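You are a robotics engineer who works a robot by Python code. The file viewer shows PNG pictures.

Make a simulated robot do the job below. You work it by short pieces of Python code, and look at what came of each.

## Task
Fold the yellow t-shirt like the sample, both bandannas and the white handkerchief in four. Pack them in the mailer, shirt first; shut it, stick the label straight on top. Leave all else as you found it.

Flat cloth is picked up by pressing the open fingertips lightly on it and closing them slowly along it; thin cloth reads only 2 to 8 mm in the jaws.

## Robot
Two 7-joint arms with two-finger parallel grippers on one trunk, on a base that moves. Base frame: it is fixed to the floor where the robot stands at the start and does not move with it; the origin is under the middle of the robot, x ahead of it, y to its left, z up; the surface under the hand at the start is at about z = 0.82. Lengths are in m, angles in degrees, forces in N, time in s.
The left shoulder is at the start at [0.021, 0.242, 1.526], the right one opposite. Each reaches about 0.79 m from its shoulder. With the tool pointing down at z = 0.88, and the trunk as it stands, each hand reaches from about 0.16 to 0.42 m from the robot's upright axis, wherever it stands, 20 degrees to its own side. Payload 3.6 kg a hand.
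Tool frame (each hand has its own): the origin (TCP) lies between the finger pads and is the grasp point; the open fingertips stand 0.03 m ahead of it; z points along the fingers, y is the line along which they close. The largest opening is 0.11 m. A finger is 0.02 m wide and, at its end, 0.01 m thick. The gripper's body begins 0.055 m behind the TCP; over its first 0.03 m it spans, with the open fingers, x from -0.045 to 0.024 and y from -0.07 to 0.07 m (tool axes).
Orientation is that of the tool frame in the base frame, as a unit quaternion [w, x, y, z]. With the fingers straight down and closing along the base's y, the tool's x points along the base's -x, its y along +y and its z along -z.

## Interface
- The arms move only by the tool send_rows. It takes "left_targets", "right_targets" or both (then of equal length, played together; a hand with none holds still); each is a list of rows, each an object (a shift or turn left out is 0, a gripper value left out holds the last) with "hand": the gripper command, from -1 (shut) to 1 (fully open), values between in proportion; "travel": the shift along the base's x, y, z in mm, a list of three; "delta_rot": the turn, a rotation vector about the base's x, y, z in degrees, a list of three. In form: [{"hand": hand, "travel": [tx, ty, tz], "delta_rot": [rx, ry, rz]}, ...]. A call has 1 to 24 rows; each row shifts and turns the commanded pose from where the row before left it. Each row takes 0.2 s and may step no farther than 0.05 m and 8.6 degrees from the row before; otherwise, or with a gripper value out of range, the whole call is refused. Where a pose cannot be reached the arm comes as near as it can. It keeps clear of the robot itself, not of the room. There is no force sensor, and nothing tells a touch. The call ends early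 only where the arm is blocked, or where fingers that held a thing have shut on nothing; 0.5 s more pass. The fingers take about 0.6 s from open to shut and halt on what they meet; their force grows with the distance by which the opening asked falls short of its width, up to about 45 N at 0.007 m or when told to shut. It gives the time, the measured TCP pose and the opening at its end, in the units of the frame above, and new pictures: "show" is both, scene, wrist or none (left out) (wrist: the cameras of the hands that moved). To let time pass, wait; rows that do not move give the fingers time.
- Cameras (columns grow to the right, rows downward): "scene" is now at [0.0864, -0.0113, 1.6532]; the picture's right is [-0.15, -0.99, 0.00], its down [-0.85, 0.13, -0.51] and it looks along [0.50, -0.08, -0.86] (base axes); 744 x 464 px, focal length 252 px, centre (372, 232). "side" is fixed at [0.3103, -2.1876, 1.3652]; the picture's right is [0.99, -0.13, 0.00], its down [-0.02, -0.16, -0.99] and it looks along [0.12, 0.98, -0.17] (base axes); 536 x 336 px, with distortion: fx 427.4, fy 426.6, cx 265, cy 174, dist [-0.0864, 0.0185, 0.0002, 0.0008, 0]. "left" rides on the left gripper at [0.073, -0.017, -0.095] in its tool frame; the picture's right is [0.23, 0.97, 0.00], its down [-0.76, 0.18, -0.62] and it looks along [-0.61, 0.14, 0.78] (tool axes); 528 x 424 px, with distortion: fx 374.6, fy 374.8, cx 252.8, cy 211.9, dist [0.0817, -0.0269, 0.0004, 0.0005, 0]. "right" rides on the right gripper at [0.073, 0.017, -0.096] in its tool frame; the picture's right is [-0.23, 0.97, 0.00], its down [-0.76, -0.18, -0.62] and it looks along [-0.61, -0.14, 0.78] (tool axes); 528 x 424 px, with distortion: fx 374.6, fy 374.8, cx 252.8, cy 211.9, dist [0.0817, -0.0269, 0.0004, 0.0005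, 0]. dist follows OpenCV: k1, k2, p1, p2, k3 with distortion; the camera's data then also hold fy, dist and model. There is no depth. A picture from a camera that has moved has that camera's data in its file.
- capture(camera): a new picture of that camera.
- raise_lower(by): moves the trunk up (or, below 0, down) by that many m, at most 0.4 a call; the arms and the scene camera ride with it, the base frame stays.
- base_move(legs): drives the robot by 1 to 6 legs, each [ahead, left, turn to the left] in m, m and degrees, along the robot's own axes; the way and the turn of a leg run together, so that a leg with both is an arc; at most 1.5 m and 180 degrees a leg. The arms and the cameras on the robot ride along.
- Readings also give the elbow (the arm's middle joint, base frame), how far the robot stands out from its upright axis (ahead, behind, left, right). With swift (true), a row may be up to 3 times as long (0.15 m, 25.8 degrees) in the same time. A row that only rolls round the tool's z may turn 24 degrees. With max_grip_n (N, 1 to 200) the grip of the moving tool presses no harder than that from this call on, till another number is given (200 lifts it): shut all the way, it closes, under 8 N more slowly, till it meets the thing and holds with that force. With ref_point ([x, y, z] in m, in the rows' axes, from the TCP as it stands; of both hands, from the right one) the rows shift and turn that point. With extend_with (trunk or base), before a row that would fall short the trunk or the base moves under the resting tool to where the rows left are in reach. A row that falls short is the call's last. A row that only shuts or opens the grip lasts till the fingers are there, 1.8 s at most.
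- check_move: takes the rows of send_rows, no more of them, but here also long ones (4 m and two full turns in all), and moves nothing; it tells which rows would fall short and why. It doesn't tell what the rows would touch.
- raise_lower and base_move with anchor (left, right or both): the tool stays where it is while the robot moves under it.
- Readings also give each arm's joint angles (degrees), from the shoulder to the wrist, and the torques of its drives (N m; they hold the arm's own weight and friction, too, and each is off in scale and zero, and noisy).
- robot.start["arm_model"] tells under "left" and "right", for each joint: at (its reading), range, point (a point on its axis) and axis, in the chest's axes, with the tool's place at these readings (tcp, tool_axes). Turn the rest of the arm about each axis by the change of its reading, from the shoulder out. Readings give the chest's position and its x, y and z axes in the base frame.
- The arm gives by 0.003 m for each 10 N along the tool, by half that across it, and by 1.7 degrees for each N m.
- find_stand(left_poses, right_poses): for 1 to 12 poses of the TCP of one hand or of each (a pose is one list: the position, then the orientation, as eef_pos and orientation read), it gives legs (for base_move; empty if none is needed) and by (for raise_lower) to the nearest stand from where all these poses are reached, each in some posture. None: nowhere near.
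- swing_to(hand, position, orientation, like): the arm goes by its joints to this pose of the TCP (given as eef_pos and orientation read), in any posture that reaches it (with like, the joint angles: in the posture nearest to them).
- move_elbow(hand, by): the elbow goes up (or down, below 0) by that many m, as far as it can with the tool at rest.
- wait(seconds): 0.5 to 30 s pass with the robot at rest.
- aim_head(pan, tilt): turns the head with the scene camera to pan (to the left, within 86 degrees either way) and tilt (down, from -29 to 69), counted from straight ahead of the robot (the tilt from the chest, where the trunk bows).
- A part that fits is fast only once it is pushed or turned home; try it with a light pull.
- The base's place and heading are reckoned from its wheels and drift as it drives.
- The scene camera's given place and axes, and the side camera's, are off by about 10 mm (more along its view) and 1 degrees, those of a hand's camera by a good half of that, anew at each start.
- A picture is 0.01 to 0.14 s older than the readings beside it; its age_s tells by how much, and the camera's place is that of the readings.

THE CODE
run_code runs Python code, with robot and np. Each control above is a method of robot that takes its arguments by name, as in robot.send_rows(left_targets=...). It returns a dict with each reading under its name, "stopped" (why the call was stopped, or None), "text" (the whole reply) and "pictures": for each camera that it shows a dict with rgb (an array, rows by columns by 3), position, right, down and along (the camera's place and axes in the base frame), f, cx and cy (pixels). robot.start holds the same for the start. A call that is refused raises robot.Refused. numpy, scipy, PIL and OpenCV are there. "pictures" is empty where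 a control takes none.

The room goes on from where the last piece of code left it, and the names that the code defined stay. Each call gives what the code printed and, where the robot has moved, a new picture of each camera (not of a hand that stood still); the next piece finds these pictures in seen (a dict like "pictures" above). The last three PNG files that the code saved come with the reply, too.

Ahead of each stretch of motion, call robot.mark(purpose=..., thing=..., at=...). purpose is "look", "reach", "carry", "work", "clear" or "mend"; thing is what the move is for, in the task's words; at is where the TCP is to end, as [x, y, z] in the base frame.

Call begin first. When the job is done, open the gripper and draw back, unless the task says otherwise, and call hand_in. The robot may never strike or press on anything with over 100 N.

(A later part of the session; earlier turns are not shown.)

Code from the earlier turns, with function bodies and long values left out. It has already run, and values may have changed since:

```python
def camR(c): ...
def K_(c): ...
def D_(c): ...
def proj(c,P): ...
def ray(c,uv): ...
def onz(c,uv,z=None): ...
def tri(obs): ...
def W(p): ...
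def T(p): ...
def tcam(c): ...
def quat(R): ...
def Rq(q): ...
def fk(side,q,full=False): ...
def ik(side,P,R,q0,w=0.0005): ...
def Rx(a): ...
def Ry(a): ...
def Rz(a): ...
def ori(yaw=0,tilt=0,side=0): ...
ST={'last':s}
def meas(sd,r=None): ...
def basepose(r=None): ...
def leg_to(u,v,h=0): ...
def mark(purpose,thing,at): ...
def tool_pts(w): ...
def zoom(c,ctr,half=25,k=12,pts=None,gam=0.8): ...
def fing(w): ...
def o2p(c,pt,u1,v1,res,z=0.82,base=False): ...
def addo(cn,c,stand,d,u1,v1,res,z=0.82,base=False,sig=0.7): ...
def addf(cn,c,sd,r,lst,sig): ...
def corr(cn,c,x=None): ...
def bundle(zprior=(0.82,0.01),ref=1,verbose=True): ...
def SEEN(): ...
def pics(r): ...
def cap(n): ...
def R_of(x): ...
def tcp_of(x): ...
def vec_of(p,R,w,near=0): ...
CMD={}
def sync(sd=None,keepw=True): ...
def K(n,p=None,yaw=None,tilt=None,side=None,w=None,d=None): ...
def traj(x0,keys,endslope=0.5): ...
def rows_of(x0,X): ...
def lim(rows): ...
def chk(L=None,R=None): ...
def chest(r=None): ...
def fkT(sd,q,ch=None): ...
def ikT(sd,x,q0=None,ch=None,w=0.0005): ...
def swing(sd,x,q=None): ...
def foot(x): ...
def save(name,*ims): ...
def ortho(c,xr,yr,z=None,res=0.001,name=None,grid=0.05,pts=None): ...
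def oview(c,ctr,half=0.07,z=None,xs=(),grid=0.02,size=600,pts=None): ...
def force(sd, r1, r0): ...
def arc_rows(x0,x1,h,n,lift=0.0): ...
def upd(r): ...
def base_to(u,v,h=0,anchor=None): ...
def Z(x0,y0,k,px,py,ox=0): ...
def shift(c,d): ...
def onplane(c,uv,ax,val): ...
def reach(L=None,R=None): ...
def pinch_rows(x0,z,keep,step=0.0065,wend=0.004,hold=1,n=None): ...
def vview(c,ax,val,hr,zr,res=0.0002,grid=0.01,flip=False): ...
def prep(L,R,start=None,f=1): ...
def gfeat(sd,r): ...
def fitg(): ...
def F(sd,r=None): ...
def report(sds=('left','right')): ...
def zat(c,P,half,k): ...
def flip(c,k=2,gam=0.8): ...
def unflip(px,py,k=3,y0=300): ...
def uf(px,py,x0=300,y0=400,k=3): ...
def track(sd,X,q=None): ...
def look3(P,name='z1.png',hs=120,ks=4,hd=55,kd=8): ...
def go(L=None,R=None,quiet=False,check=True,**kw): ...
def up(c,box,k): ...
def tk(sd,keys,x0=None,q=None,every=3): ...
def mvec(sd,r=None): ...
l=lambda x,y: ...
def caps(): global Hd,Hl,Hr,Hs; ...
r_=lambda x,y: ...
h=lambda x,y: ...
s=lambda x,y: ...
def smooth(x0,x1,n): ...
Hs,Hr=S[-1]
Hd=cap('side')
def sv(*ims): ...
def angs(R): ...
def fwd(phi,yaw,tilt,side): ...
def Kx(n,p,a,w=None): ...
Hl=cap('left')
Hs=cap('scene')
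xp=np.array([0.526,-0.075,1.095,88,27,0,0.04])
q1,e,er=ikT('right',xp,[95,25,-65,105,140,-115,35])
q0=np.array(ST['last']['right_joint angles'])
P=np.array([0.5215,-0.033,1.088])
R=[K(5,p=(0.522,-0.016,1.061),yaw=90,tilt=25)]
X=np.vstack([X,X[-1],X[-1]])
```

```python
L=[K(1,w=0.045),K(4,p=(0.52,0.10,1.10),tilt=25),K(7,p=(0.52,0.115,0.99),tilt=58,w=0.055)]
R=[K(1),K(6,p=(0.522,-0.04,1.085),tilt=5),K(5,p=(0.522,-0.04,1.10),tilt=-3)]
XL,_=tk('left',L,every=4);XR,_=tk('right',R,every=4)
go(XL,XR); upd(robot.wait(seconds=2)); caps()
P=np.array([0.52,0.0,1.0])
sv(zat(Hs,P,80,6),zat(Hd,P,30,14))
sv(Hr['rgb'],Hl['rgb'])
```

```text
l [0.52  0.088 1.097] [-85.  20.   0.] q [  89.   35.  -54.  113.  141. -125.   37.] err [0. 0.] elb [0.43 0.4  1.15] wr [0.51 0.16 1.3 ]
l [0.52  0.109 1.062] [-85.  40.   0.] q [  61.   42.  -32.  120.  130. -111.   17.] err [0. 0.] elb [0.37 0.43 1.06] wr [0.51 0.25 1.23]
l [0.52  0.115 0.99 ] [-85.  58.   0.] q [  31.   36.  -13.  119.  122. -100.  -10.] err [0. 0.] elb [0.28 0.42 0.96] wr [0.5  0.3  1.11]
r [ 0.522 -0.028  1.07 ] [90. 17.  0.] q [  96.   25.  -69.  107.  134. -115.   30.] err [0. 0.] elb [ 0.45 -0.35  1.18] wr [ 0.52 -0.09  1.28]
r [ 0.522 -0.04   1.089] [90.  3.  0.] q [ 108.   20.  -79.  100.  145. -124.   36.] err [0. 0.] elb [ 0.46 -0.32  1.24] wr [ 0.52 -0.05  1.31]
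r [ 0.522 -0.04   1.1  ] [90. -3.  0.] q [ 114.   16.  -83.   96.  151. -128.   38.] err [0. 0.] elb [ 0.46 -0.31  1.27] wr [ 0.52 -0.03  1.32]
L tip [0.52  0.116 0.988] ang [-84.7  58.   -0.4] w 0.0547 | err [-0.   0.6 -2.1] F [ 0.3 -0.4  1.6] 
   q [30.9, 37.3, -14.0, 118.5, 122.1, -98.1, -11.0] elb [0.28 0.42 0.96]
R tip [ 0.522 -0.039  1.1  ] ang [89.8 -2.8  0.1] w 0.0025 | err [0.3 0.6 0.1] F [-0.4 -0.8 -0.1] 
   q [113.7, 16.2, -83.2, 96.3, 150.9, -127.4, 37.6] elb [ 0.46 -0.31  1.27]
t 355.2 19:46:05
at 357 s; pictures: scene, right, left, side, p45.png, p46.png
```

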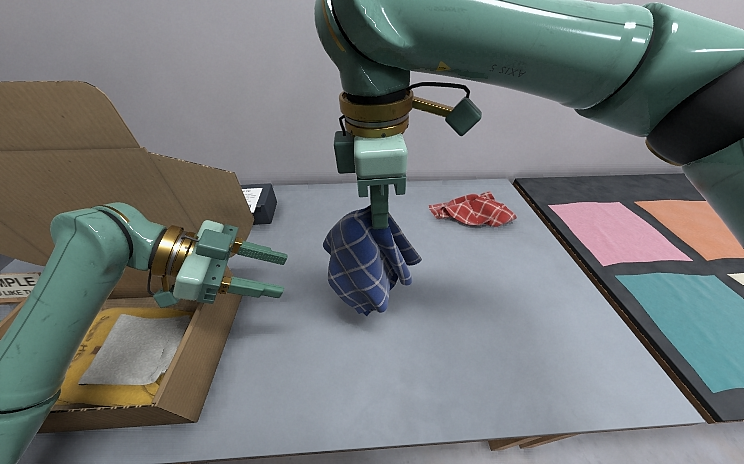

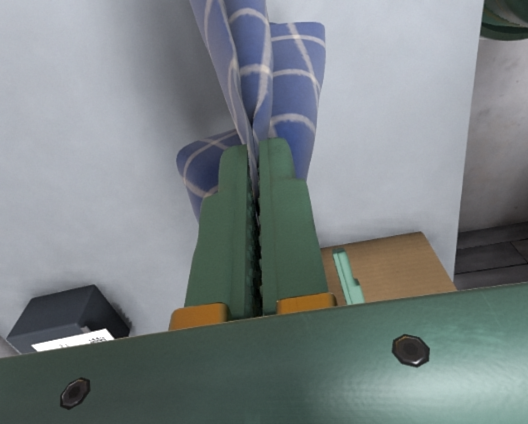

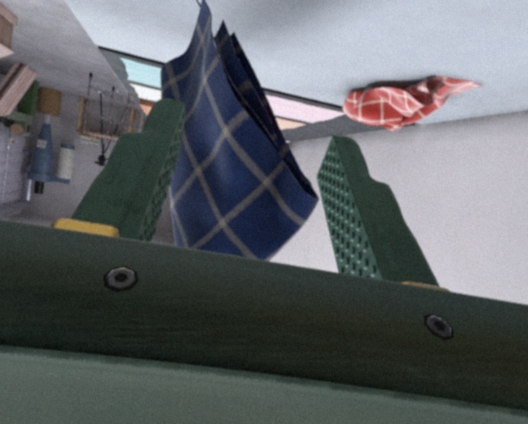

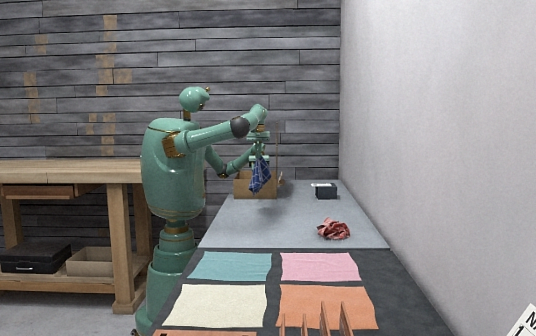

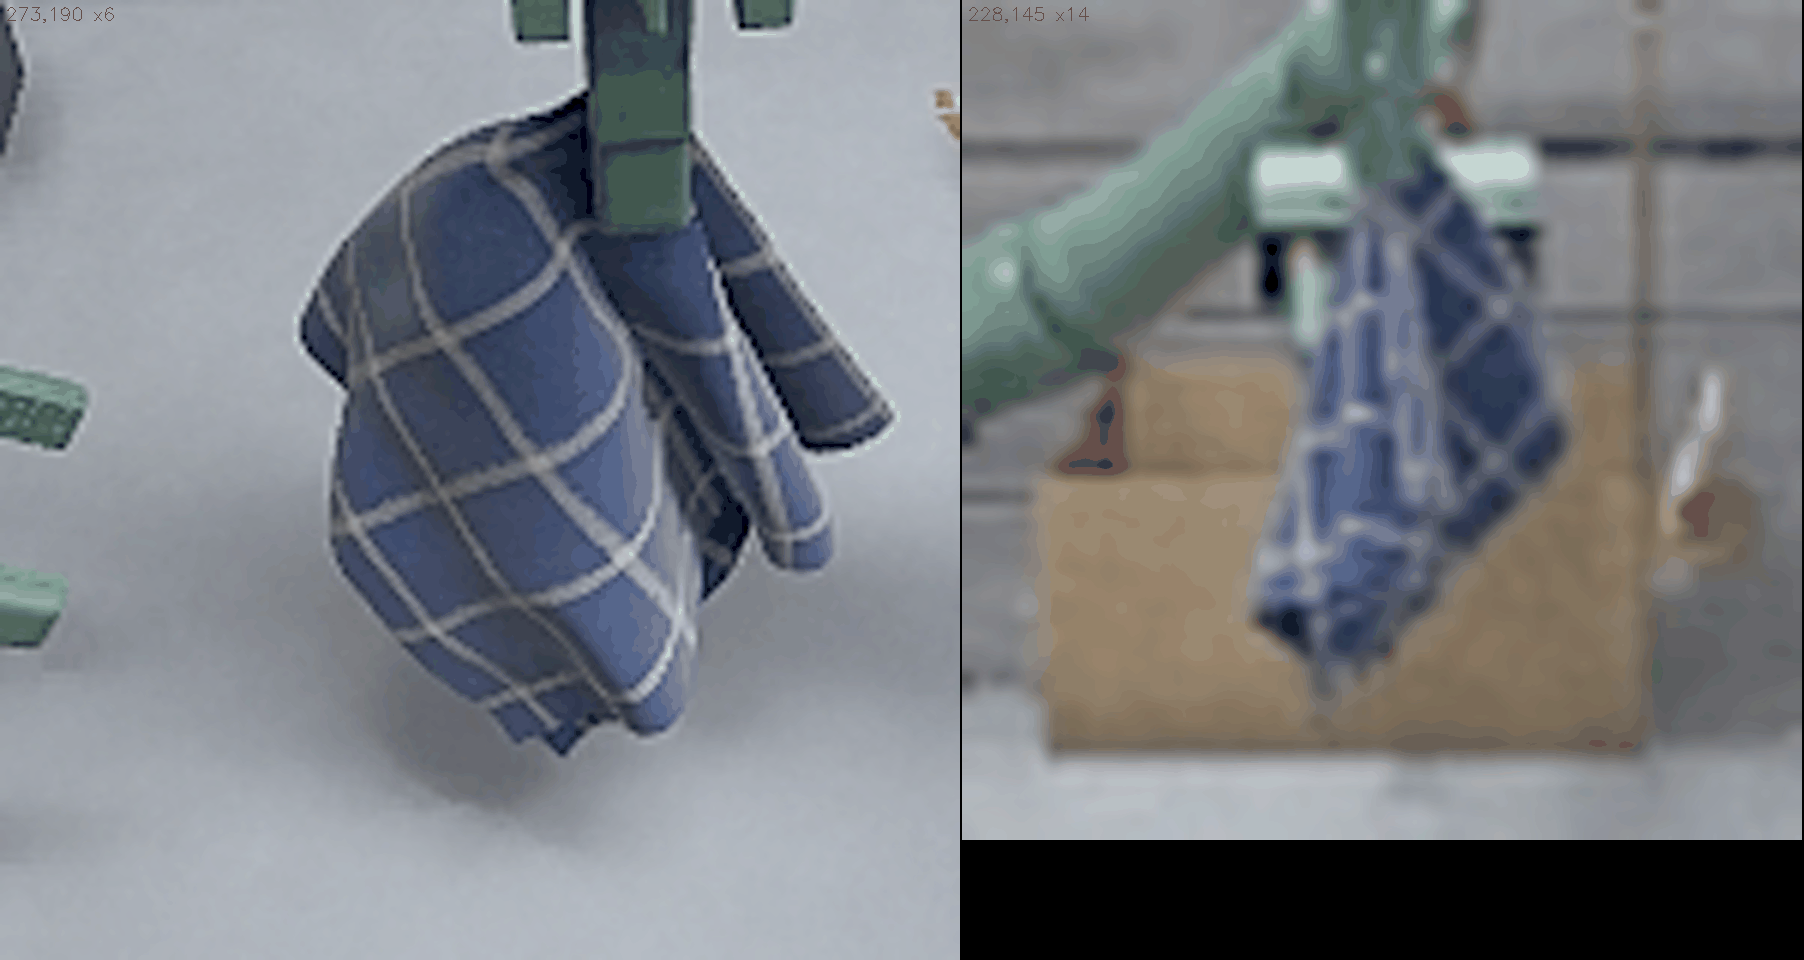

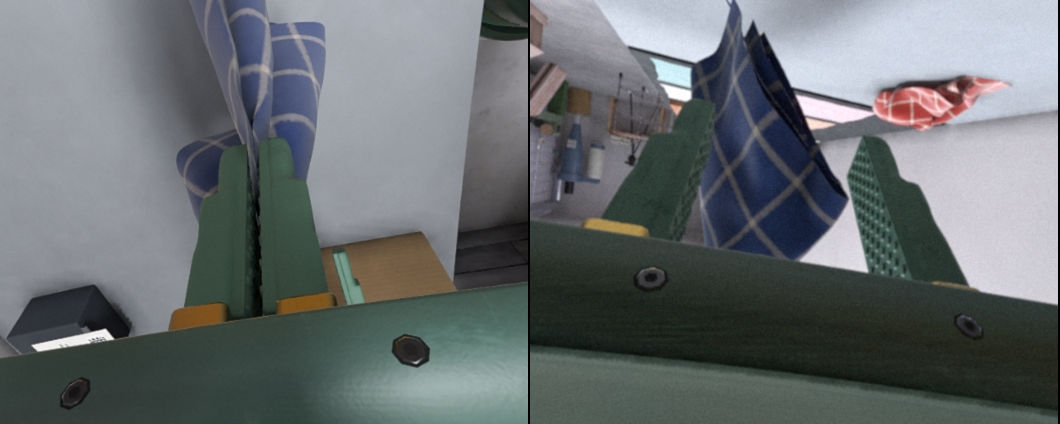

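```python
sv(zoom(Hl,(260,150),half=110,k=4,gam=0.45),zoom(Hs,(345,250),half=35,k=12,gam=0.55))
```

```text
at 357 s; pictures: p47.png
```

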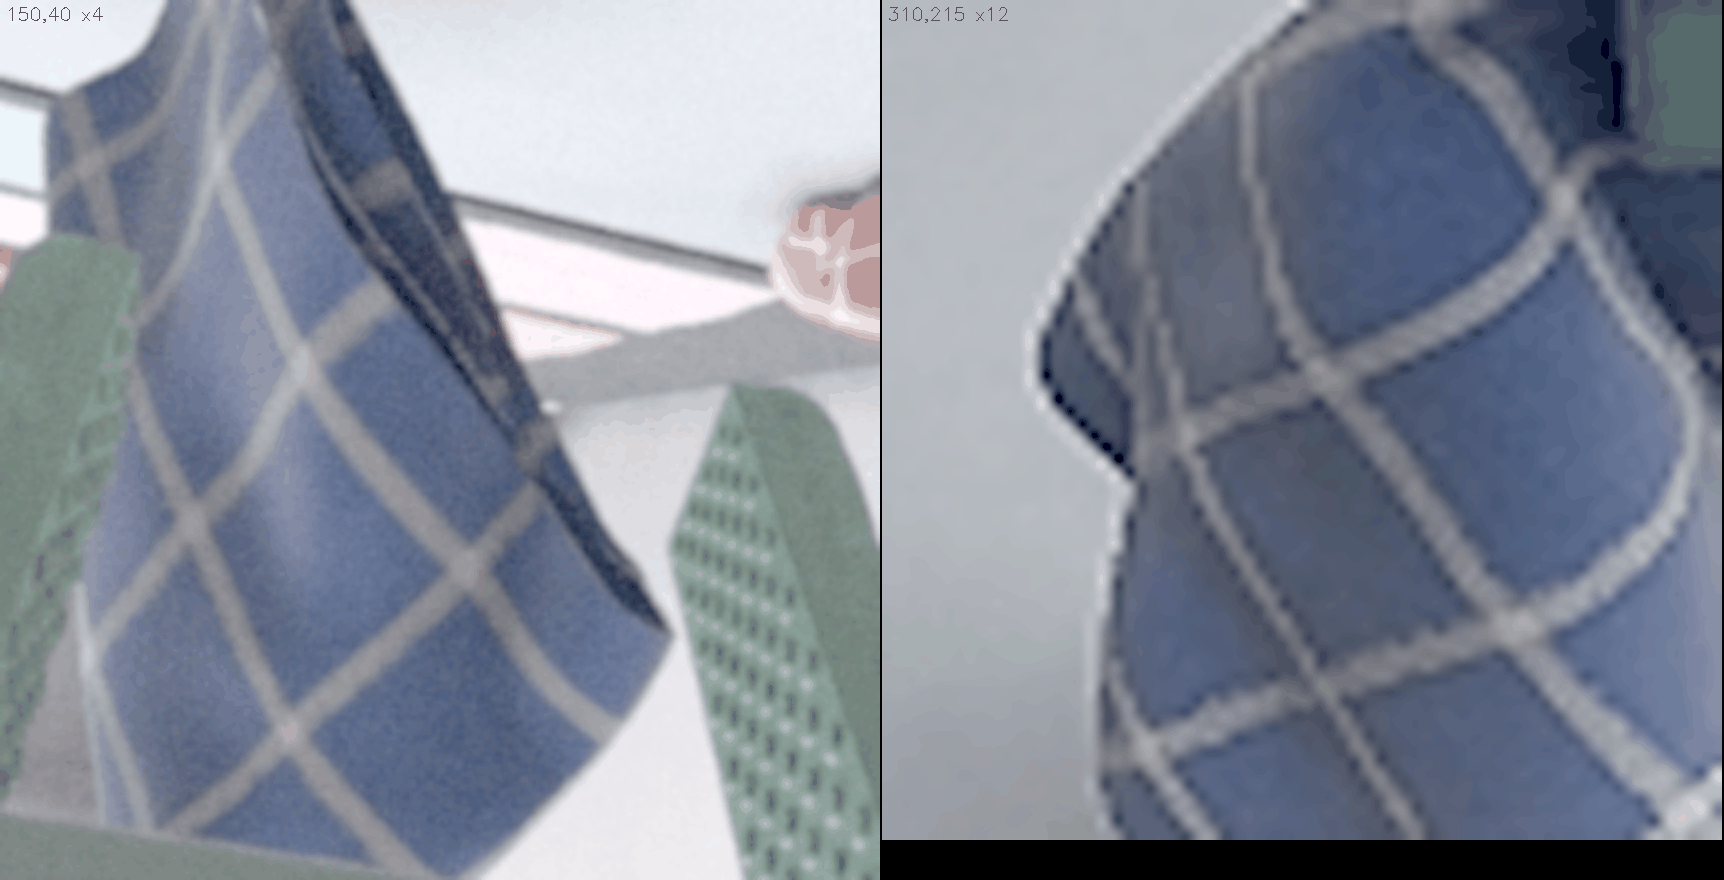

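```python
l=lambda x,y:Z(150,40,4,x,y); h=lambda x,y:Z(310,215,12,x,y,882); s=lambda x,y:Z(228,145,14,x,y,962)
print('end',tri([(Hl,l(668,635)),(Hs,h(1035,350))]),tri([(Hl,l(668,635)),(Hs,h(1035,350)),(Hd,s(1565,440))]))
print('r1',tri([(Hl,l(610,730)),(Hs,h(1078,280))]))
print('x21',tri([(Hl,l(288,735)),(Hs,h(1185,432))]))
print('x22',tri([(Hl,l(190,522)),(Hs,h(1320,680))]))
print('x12',tri([(Hl,l(302,368)),(Hs,h(1145,745))]))
print('x11',tri([(Hl,l(470,572)),(Hd,s(1495,462))]))
```

```text
end (array([0.575, 0.054, 1.007]), [array([-0. , -0.1]), array([ 0., -0.])]) (array([0.58 , 0.052, 0.998]), [array([  9.4, -13.4]), array([1.7, 1.3]), array([-0.4, -2.1])])
r1 (array([0.573, 0.045, 1.023]), [array([0.2, 0.2]), array([0. , 0.1])])
x21 (array([0.529, 0.026, 1.036]), [array([2. , 2.7]), array([0.3, 1.3])])
x22 (array([0.509, 0.011, 1.007]), [array([3.1, 3.3]), array([0.2, 1.8])])
x12 (array([0.52 , 0.037, 0.981]), [array([2.9, 3.2]), array([0.1, 1.5])])
x11 (array([ 0.563, -0.04 ,  1.   ]), [array([-3.4, -6.9]), array([ 0.8, -1. ])])
at 357 s; pictures: none, as the robot has not moved
```

```python
def unit(a): a=np.array(a,float); return a/np.linalg.norm(a)
E=np.array([0.575,0.054,1.007]); rd=unit([-0.25,-0.5,0.83]); ed=unit([-0.8,-0.15,-0.58]); nn=unit(np.cross(ed,rd)); ed=np.cross(rd,nn); print(nn,ed)
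def Rzy(z,y):
    z=unit(z); y=unit(y-z*np.dot(y,z)); return np.c_[np.cross(y,z),y,z]
xr=mvec('right'); Rt=np.array([0.55,-0.11,1.15]); D=50
Rm=Rz(D); E2=Rt+Rm@(E-xr[:3])
zt=Rm@(ed*np.cos(np.radians(15))+rd*np.sin(np.radians(15)))
RL=Rzy(zt,-Rm@nn); print(E2,RL.round(2),angs(RL))
aL=angs(RL); aL[2]*=0.6
R=[K(10,p=Rt,yaw=90+D,tilt=-3)]
L=[Kx(10,E2+0.012*Rm@rd-0.035*zt,aL,0.05)]
XL,_=tk('left',L,every=5);XR,_=tk('right',R,every=5); print(reach(XL,XR))
```

```text
[-0.424  0.827  0.37 ] [-0.871 -0.259 -0.418]
[ 0.512 -0.01   1.057] [[-0.31  0.91 -0.29]
 [ 0.28 -0.21 -0.94]
 [-0.91 -0.37 -0.19]] [-42.197  65.42  -62.939]
l [0.523 0.066 1.032] [-64.  62. -19.] q [ 37.  33. -19. 120. 118. -93.   4.] err [0. 0.] elb [0.31 0.4  0.96] wr [0.5  0.26 1.13]
l [0.525 0.017 1.074] [-42.  65. -38.] q [ 40.  26. -21. 123. 111. -86.  15.] err [0. 0.] elb [0.33 0.36 0.95] wr [0.5  0.22 1.15]
r [ 0.536 -0.075  1.125] [115.  -3.   0.] q [ 112.   21.  -77.   96.  156. -139.   17.] err [0. 0.] elb [ 0.45 -0.33  1.26] wr [ 0.53 -0.06  1.34]
r [ 0.55 -0.11  1.15] [140.  -3.   0.] q [ 111.   24.  -71.   95.  163. -150.   -4.] err [0. 0.] elb [ 0.45 -0.35  1.25] wr [ 0.54 -0.1   1.37]
every row is in reach
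at 357 s; pictures: scene, side
```

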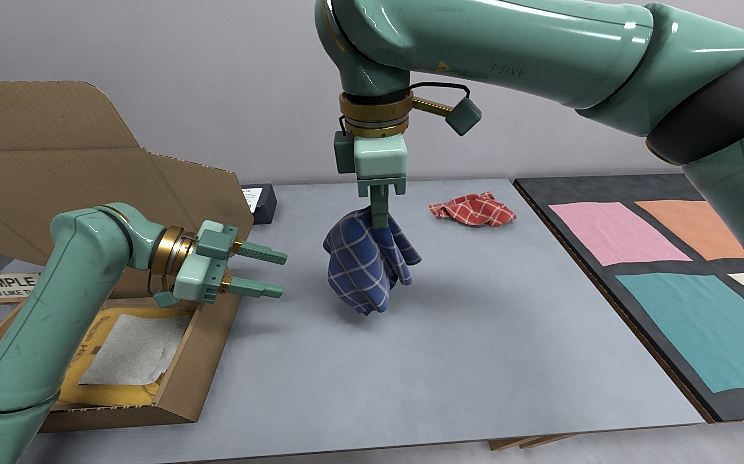

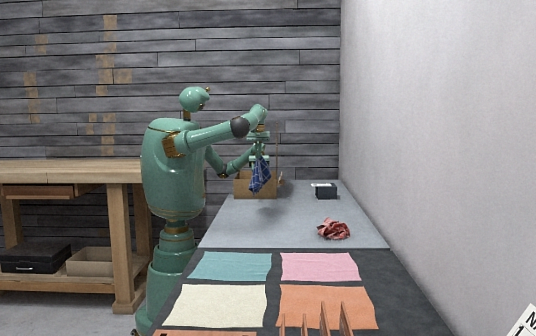

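```python
Rt=np.array([0.55,-0.10,1.135]); D=48; Rm=Rz(D); E2=Rt+Rm@(E-xr[:3])
zt=unit([-0.25,-0.91,-0.33]); RL=Rzy(zt,np.array([0.93,-0.2,-0.25])); aL=angs(RL); print(E2,aL)
xl=np.r_[E2+0.012*Rm@rd-0.035*zt,aL,0.05]; xr2=np.r_[Rt,90+D,-3,0,0]
XL=smooth(CMD['left'],xl,12); XR=smooth(CMD['right'],xr2,12)
print(np.round(track('left',XL)[-1]),np.round(track('right',XR)[-1]))
go(XL,XR); upd(robot.wait(seconds=2)); caps()
sv(zoom(Hl,(260,150),half=120,k=3,gam=0.45,pts=proj(Hl,[E2])),zoom(Hs,proj(Hs,E2)[0]+[20,0],half=60,k=7,gam=0.55,pts=proj(Hs,[E2])),zoom(Hd,proj(Hd,E2)[0],half=20,k=10,gam=0.55,pts=proj(Hd,[E2])))
```

```text
[0.516 0.002 1.042] [-66.385  65.782 -36.423]
[  50.   25.  -27.  102.  140. -102.   -3.    0.    0.] [ 108.   23.  -71.   96.  160. -148.   -2.    0.    0.]
L tip [0.527 0.028 1.062] ang [-66.4  65.6 -36.1] w 0.0518 | err [ 0.3  0.9 -1.6] F [ 0.3 -1.2  1.8] 
   q [50.3, 25.7, -27.1, 102.0, 139.4, -101.9, -3.0] elb [0.37 0.36 0.99]
R tip [ 0.551 -0.1    1.135] ang [137.8  -3.2  -0.1] w 0.0025 | err [0.7 0.  0.5] F [0.3 0.7 0.2] 
   q [115.4, 24.7, -80.1, 95.8, 154.7, -134.7, -13.8] elb [ 0.44 -0.35  1.27]
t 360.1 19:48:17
at 362 s; pictures: scene, right, left, side, p48.png
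```

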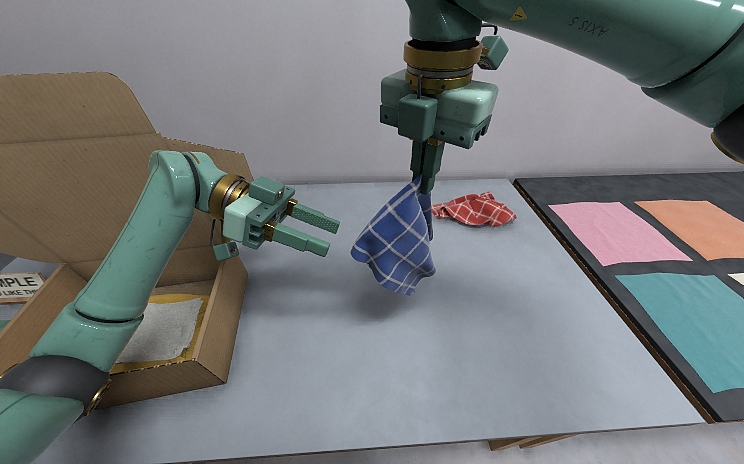

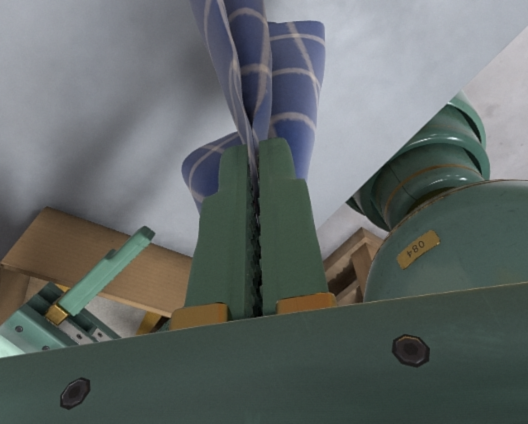

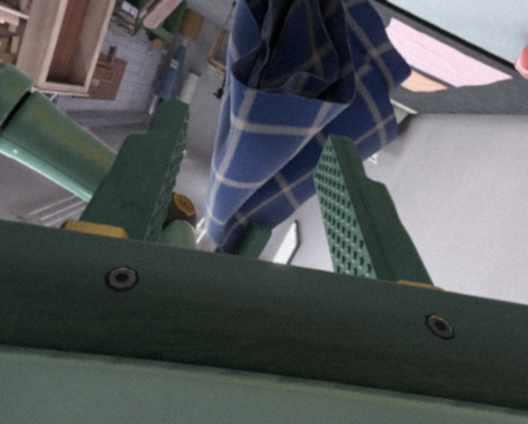

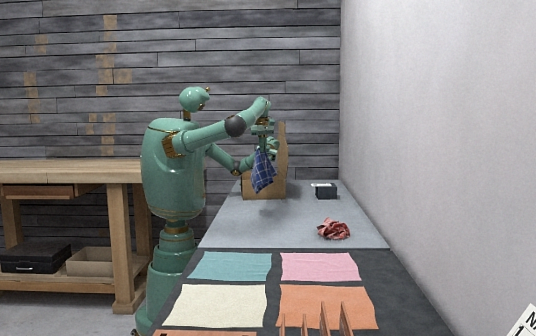

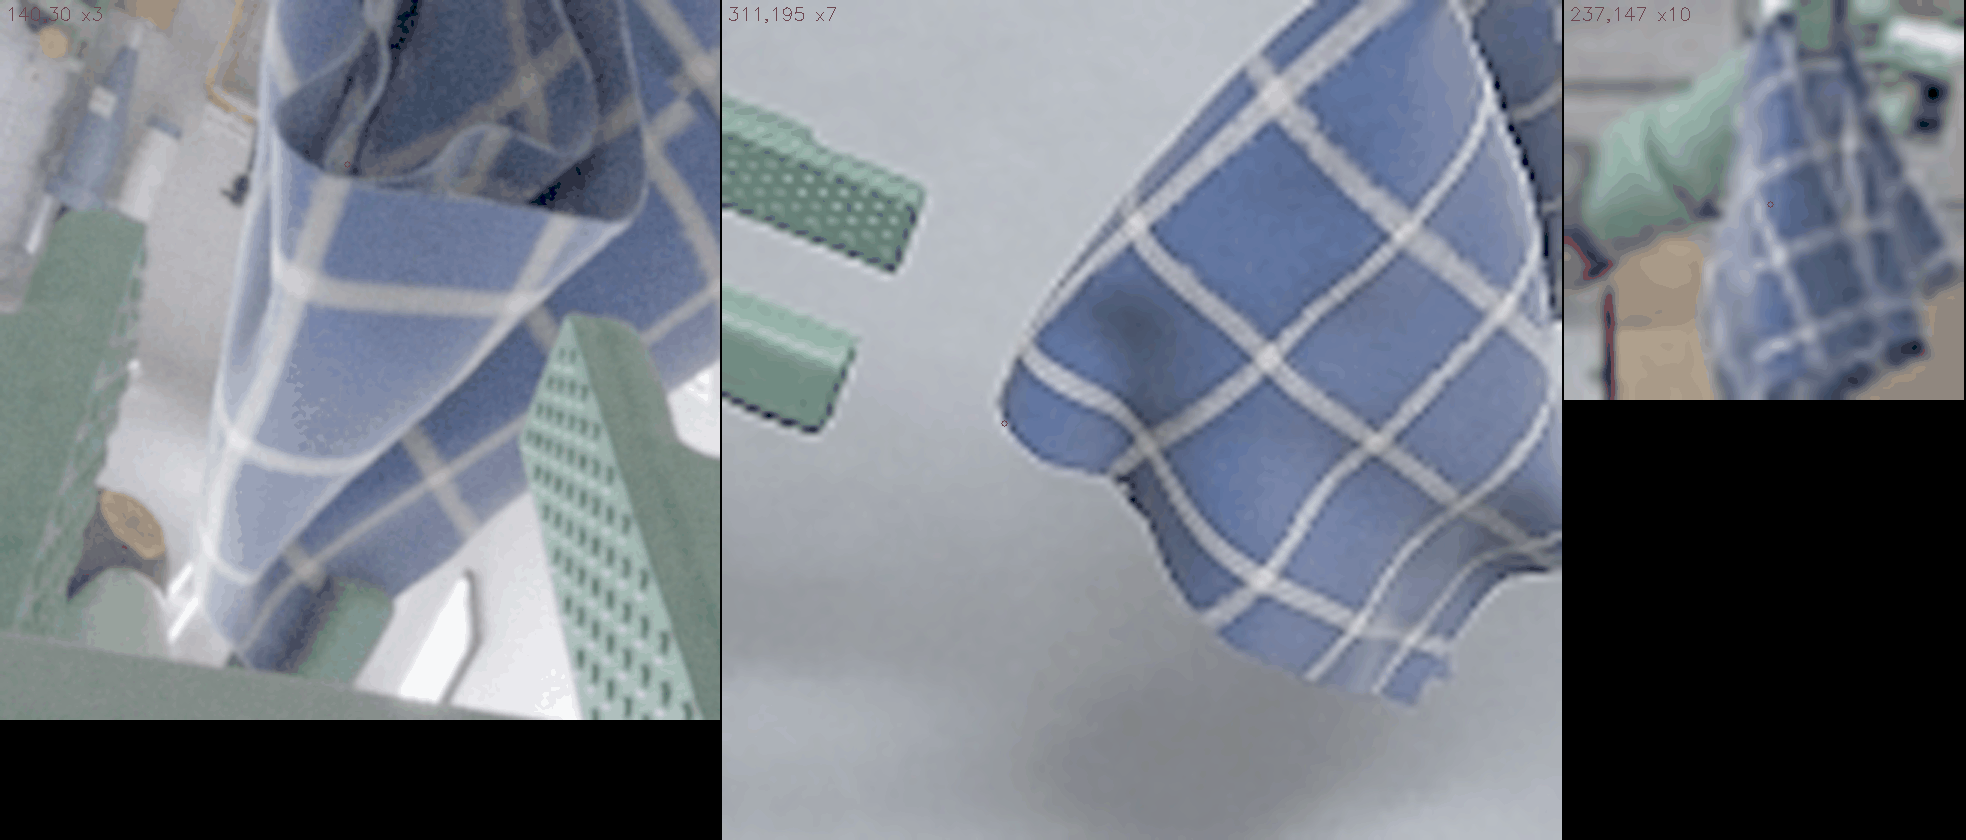

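```python
print(onz(Hs,[(226,383),(247,275),(100,408)],0.819)); print(onz(Hs,[(193,359),(226,258),(66,263)],0.93))
sv(zoom(Hs,(130,300),half=130,k=4,gam=0.6),zat(Hd,(0.5,0.4,0.95),45,10))
print(fkT('left',ST['last']['left_joint angles'])[2])
```

```text
[[0.418 0.237 0.819]
 [0.657 0.27  0.819]
 [0.391 0.435 0.819]]
[[0.42  0.243 0.93 ]
 [0.618 0.264 0.93 ]
 [0.621 0.578 0.93 ]]
[[0.161 0.169 1.183]
 [0.161 0.237 1.183]
 [0.217 0.277 1.12 ]
 [0.372 0.359 0.986]
 [0.454 0.324 1.023]
 [0.582 0.227 1.135]
 [0.569 0.177 1.117]]
at 362 s; pictures: p49.png
```

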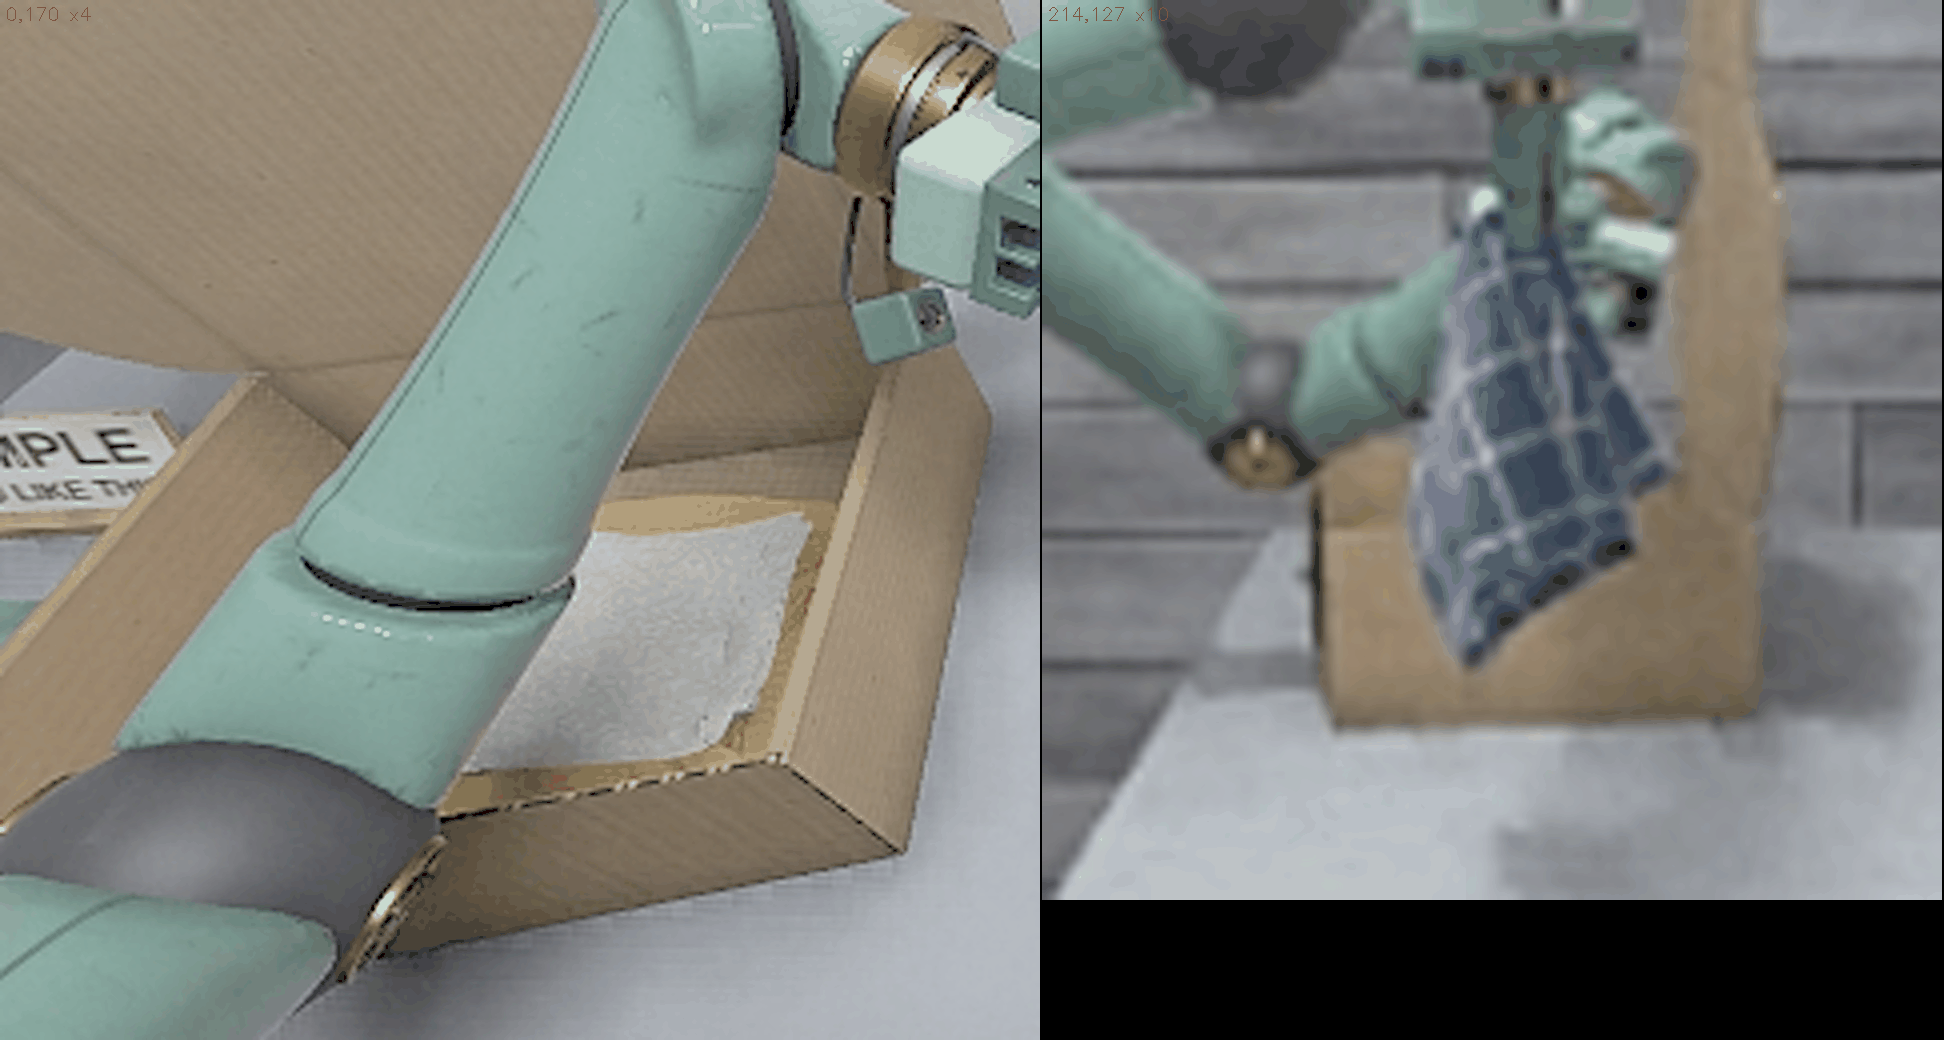

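```python
l=lambda x,y:Z(140,30,3,x,y); h=lambda x,y:Z(311,195,7,x,y,722)
for a in [(298,290),(520,300)]:
    for b in [(1030,352),(1140,445)]: print(a,b,tri([(Hl,l(*a)),(Hs,h(*b))]))
for a in [(232,440),(360,462)]:
    for b in [(1135,220),(1270,358)]: print(a,b,tri([(Hl,l(*a)),(Hs,h(*b))]))
print(tri([(Hl,l(330,180)),(Hs,h(1115,472))]),tri([(Hl,l(625,218)),(Hs,h(1000,405))]))
sv(zoom(Hl,(290,110),half=110,k=4,gam=0.45),zoom(Hs,(375,245),half=40,k=11,gam=0.55))
```

```text
(298, 290) (1030, 352) (array([ 0.517, -0.005,  1.062]), [array([0.5, 1.4]), array([0. , 0.5])])
(298, 290) (1140, 445) (array([ 0.507, -0.027,  1.058]), [array([ -7.3, -16.7]), array([-0.1, -6.4])])
(520, 300) (1030, 352) (array([ 0.543, -0.004,  1.044]), [array([ -4.2, -12.9]), array([-0.4, -3.8])])
(520, 300) (1140, 445) (array([ 0.536, -0.027,  1.037]), [array([-13.1, -33.1]), array([ -1.2, -11.2])])
(232, 440) (1135, 220) (array([ 0.517, -0.027,  1.096]), [array([1.6, 5.3]), array([0.3, 2.2])])
(232, 440) (1270, 358) (array([ 0.503, -0.05 ,  1.091]), [array([ -7.4, -18.6]), array([-1.1, -8.8])])
(360, 462) (1135, 220) (array([ 0.536, -0.027,  1.085]), [array([-1.1, -3.8]), array([-0.3, -1.5])])
(360, 462) (1270, 358) (array([ 0.524, -0.051,  1.078]), [array([-11.1, -29.2]), array([ -2.4, -12.8])])
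(array([ 0.508, -0.022,  1.042]), [array([-4.3, -9.8]), array([ 0.2, -3.4])]) (array([0.548, 0.004, 1.026]), [array([ -7.1, -21.2]), array([-0.4, -5.6])])
at 362 s; pictures: p50.png
```

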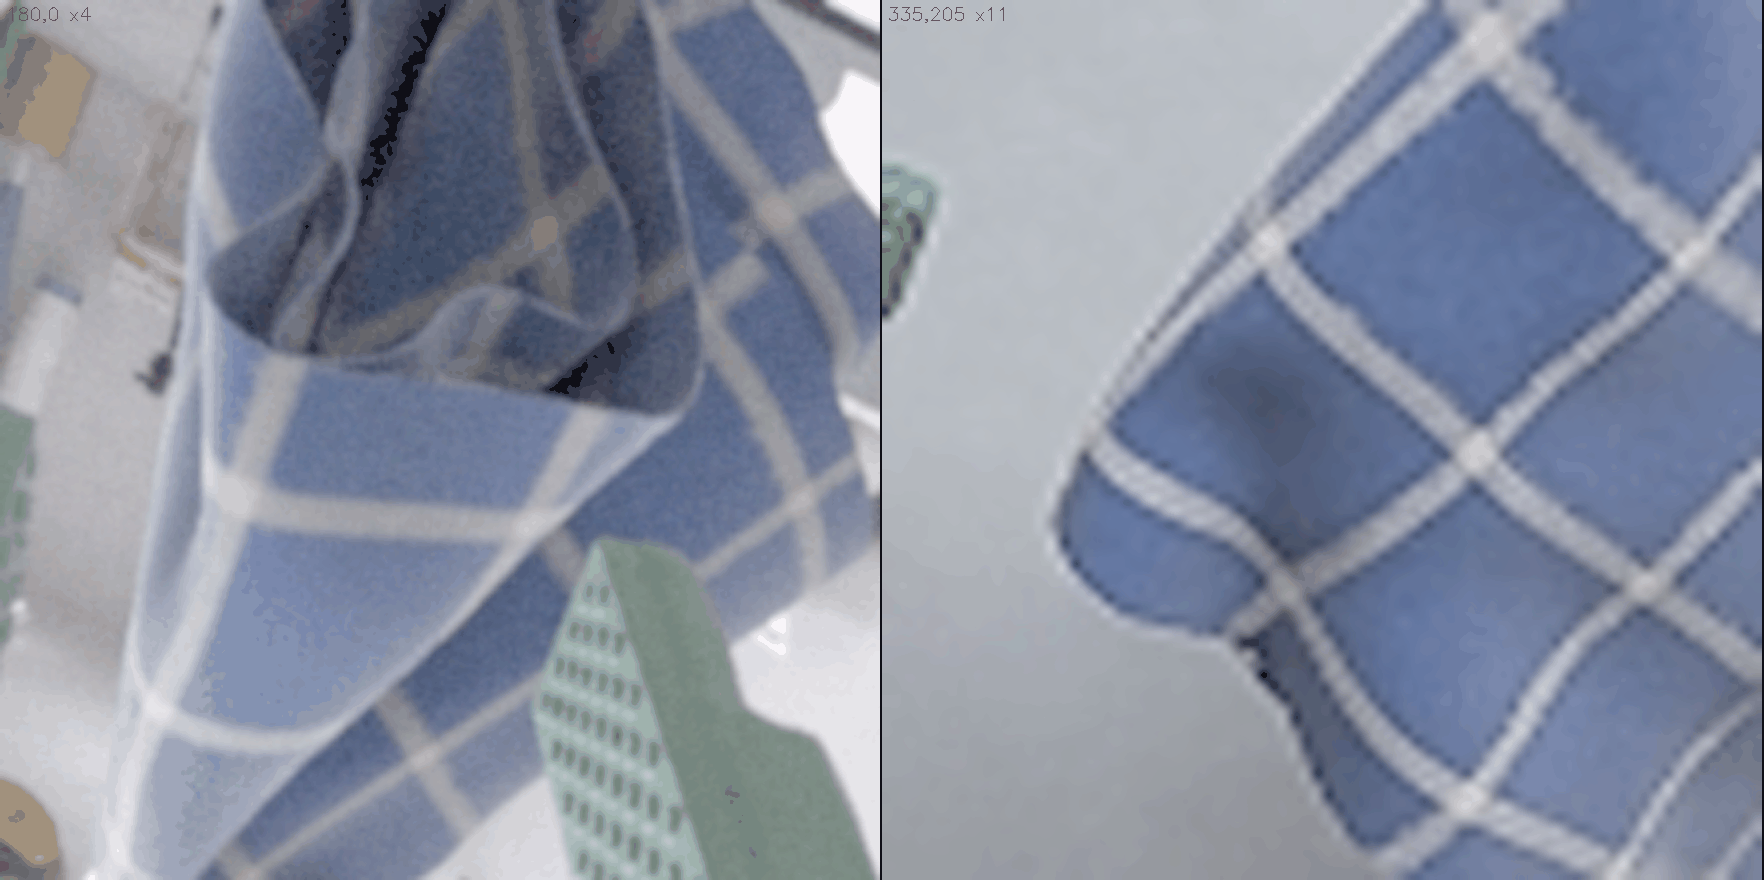

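```python
BOX=dict(o=np.array([0.418,0.237,0.819]),a=8.0,lid=True)
def box_pts():
    P=[]; g=lambda a,b,s=0.01: np.arange(a,b+1e-6,s)
    for x in g(0,0.248):
        for z in g(0,0.111): P+=[(x,0,z),(x,0.32,z)]
    for y in g(0,0.32):
        for z in g(0,0.111): P+=[(0,y,z),(0.248,y,z)]
        if BOX['lid']:
            for z in g(0.111,0.44): P.append((0.245,y,z))
    if BOX['lid']:
        for y in g(0,0.1):
            for z in g(0.13,0.35): P+=[(0.245,-y,z),(0.245,0.32+y,z)]
    return BOX['o']+np.array(P)@Rz(BOX['a']).T
from scipy.spatial import cKDTree
def arm_spheres(sd,q):
    p,R_,pts=fkT(sd,q); tip=p+0.03*R_[:,2]; S=[]
    for a,b,r0,r1,nm in[(pts[1],pts[3],.06,.06,'upper'),(pts[3],pts[5],.062,.045,'fore'),(pts[5],pts[6],.045,.042,'wrist'),(pts[6],tip-0.135*R_[:,2],.042,.04,'flange')]:
        for t in np.linspace(0,1,8): S.append((a+(b-a)*t,r0+(r1-r0)*t,nm))
    for x in(-0.035,0.014):
        for y in np.linspace(-0.045,0.045,5):
            for z in(-0.095,-0.125): S.append((tip+R_@[x,y,z],0.012,'body'))
    S.append((tip+R_@[0.073,-0.017 if sd=='left' else 0.017,-0.13],0.025,'cam'))
    for z in(-0.01,-0.04,-0.07): S.append((tip+R_@[0,0,z],0.014,'finger'))
    return S
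def clear(sd,X,q=None,show=True):
    T_=cKDTree(box_pts()); o=track(sd,X,q); best={}
    for i,r in enumerate(o):
        for c,rad,nm in arm_spheres(sd,r[:7]):
            d=T_.query(c)[0]-rad
            if d<best.get(nm,(9,))[0]: best[nm]=(round(d,3),i)
    print(sd,'clear',{k:v for k,v in best.items() if v[0]<0.06},'q_end',np.round(o[-1,:7]),'maxerr',o[:,7:].max(0).round(2))
    return o
G=np.array([0.517,-0.004,1.058]); zt=unit([0.53,-0.80,-0.26]); RL=Rzy(zt,np.array([0.84,0.47,0.26])); aL=angs(RL); print(aL)
from scipy.spatial.transform import Rotation as Rot, Slerp
def path(x0,keys,endslope=0.5):
    # keys: (n,p,R,w); orientation by slerp
    X=traj(x0,[K(n,p=p,w=w) for n,p,R_,w in keys],endslope); t=np.r_[0,np.cumsum([k[0] for k in keys])]
    Rs=[R_of(x0)]
    for k in keys: Rs.append(Rs[-1] if k[2] is None else k[2])
    S=Slerp(t,Rot.from_matrix(Rs)); prev=np.array(x0[3:6])
    for i in range(len(X)):
        a=angs(S(i+1).as_matrix()); b=np.array([a[0]+180,180-a[1],a[2]+180])
        a,b=[c+360*np.round((prev-c)/360) for c in(a,b)]
        prev=a if np.abs(a-prev).sum()<=np.abs(b-prev).sum() else b; X[i,3:6]=prev
    return X
XL=path(CMD['left'],[(8,G-0.018*zt,RL,0.05)]); print(XL[:,3:6].round())
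clear('left',XL); print(reach(XL))
```

```text
[-103.543   68.309   44.965]
[[ -70.   67.  -28.]
 [ -74.   68.  -18.]
 [ -78.   69.   -8.]
 [ -83.   70.    3.]
 [ -89.   70.   13.]
 [ -94.   70.   24.]
 [ -99.   69.   35.]
 [-104.   68.   45.]]
left clear {'upper': (np.float64(0.002), 0), 'fore': (np.float64(-0.0), 0)} q_end [  17.   -4.  -11.  143.   77. -104.   -4.] maxerr [1.35 1.03]
every row is in reach
at 362 s; pictures: scene, side
```

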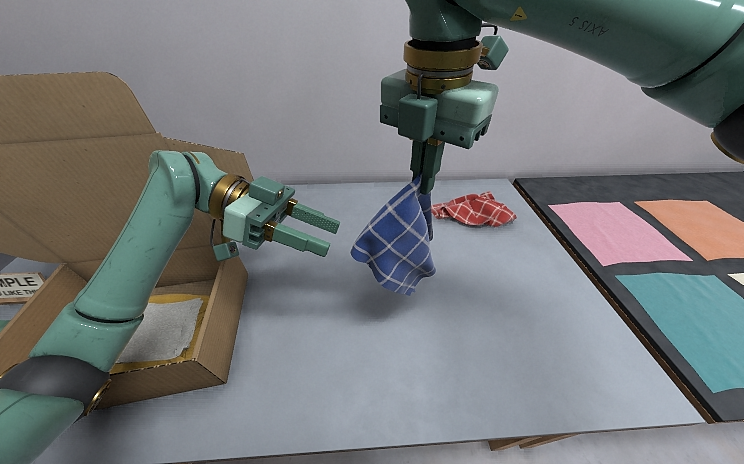

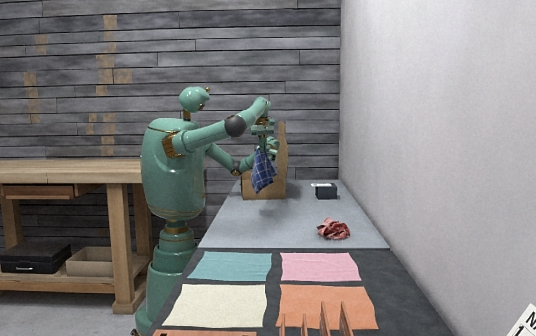

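```python
mark('mend','blue bandanna',(0.51,0.02,1.07))
r=upd(robot.move_elbow(hand='left',by=0.10)); report(['left'])
XL=path(CMD['left'],[(8,G-0.018*zt,RL,0.05)])
o=clear('left',XL); print([np.round(fkT('left',q[:7])[2][3],2) for q in o[1::2]]); print(reach(XL))
```

```text
L tip [0.528 0.028 1.062] ang [-66.   65.8 -36.6] w 0.0518 | err [ 0.6  0.6 -1.4] F [ 0.3 -1.7  0.2] 
   q [71.3, 43.6, -61.7, 101.8, 152.4, -72.1, -28.8] elb [0.38 0.43 1.08]
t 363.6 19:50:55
left clear {'upper': (np.float64(0.041), 7), 'fore': (np.float64(0.039), 7)} q_end [ 34.  36. -36. 143.  59. -63.  16.] maxerr [1.36 1.03]
[array([0.36, 0.46, 1.09]), array([0.35, 0.47, 1.09]), array([0.33, 0.47, 1.06]), array([0.3 , 0.41, 0.96])]
every row is in reach
at 364 s; pictures: scene, side
```

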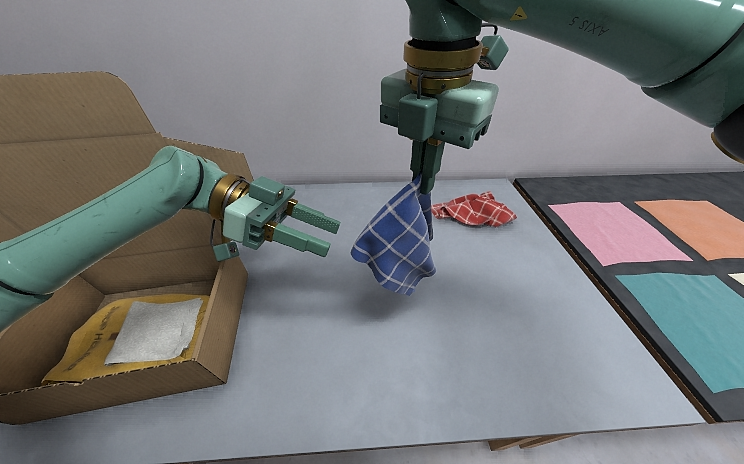

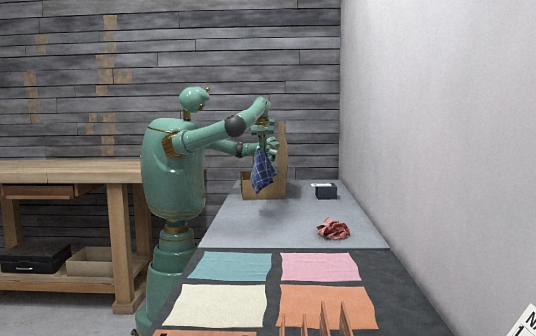

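```python
Rm=Rz(-14); xr=mvec('right'); G2=xr[:3]+Rm@(G-xr[:3]); RL2=Rm@RL; z2=RL2[:,2]
XL=path(CMD['left'],[(8,G2-0.016*z2,RL2,0.05)]); xr2=CMD['right'].copy(); xr2[3]-=14
XR=smooth(CMD['right'],xr2,8)
clear('left',XL)
go(XL,XR); upd(robot.wait(seconds=1.5)); caps()
x=mvec('left'); Q=[x[:3]+R_of(x)[:,1]*s*0.025+z2*k for s in(-1,0,1) for k in (0,0.018,0.036)]
sv(zoom(Hl,(260,130),half=130,k=3,gam=0.45,pts=proj(Hl,Q)),zoom(Hs,proj(Hs,G2)[0]+[10,0],half=50,k=8,gam=0.55,pts=proj(Hs,Q)))
```

```text
left clear {'fore': (np.float64(0.053), 0), 'wrist': (np.float64(0.053), 0)} q_end [ 60.  52. -58. 129.  84. -33. -12.] maxerr [0. 0.]
L tip [0.536 0.016 1.061] ang [-117.5   68.3   45. ] w 0.0518 | err [ 0.2  0.6 -1.6] F [ 0.9 -0.4  0.8] 
   q [62.5, 53.3, -62.3, 129.1, 83.0, -30.1, -11.2] elb [0.34 0.47 1.07]
R tip [ 0.55  -0.099  1.135] ang [124.2  -3.    0. ] w 0.0025 | err [ 0.4  1.3 -0.2] F [-0.1  0.1 -0.2] 
   q [118.3, 24.5, -84.3, 95.0, 154.5, -130.6, -4.0] elb [ 0.44 -0.35  1.29]
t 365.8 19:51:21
at 367 s; pictures: scene, right, left, side, p51.png
```

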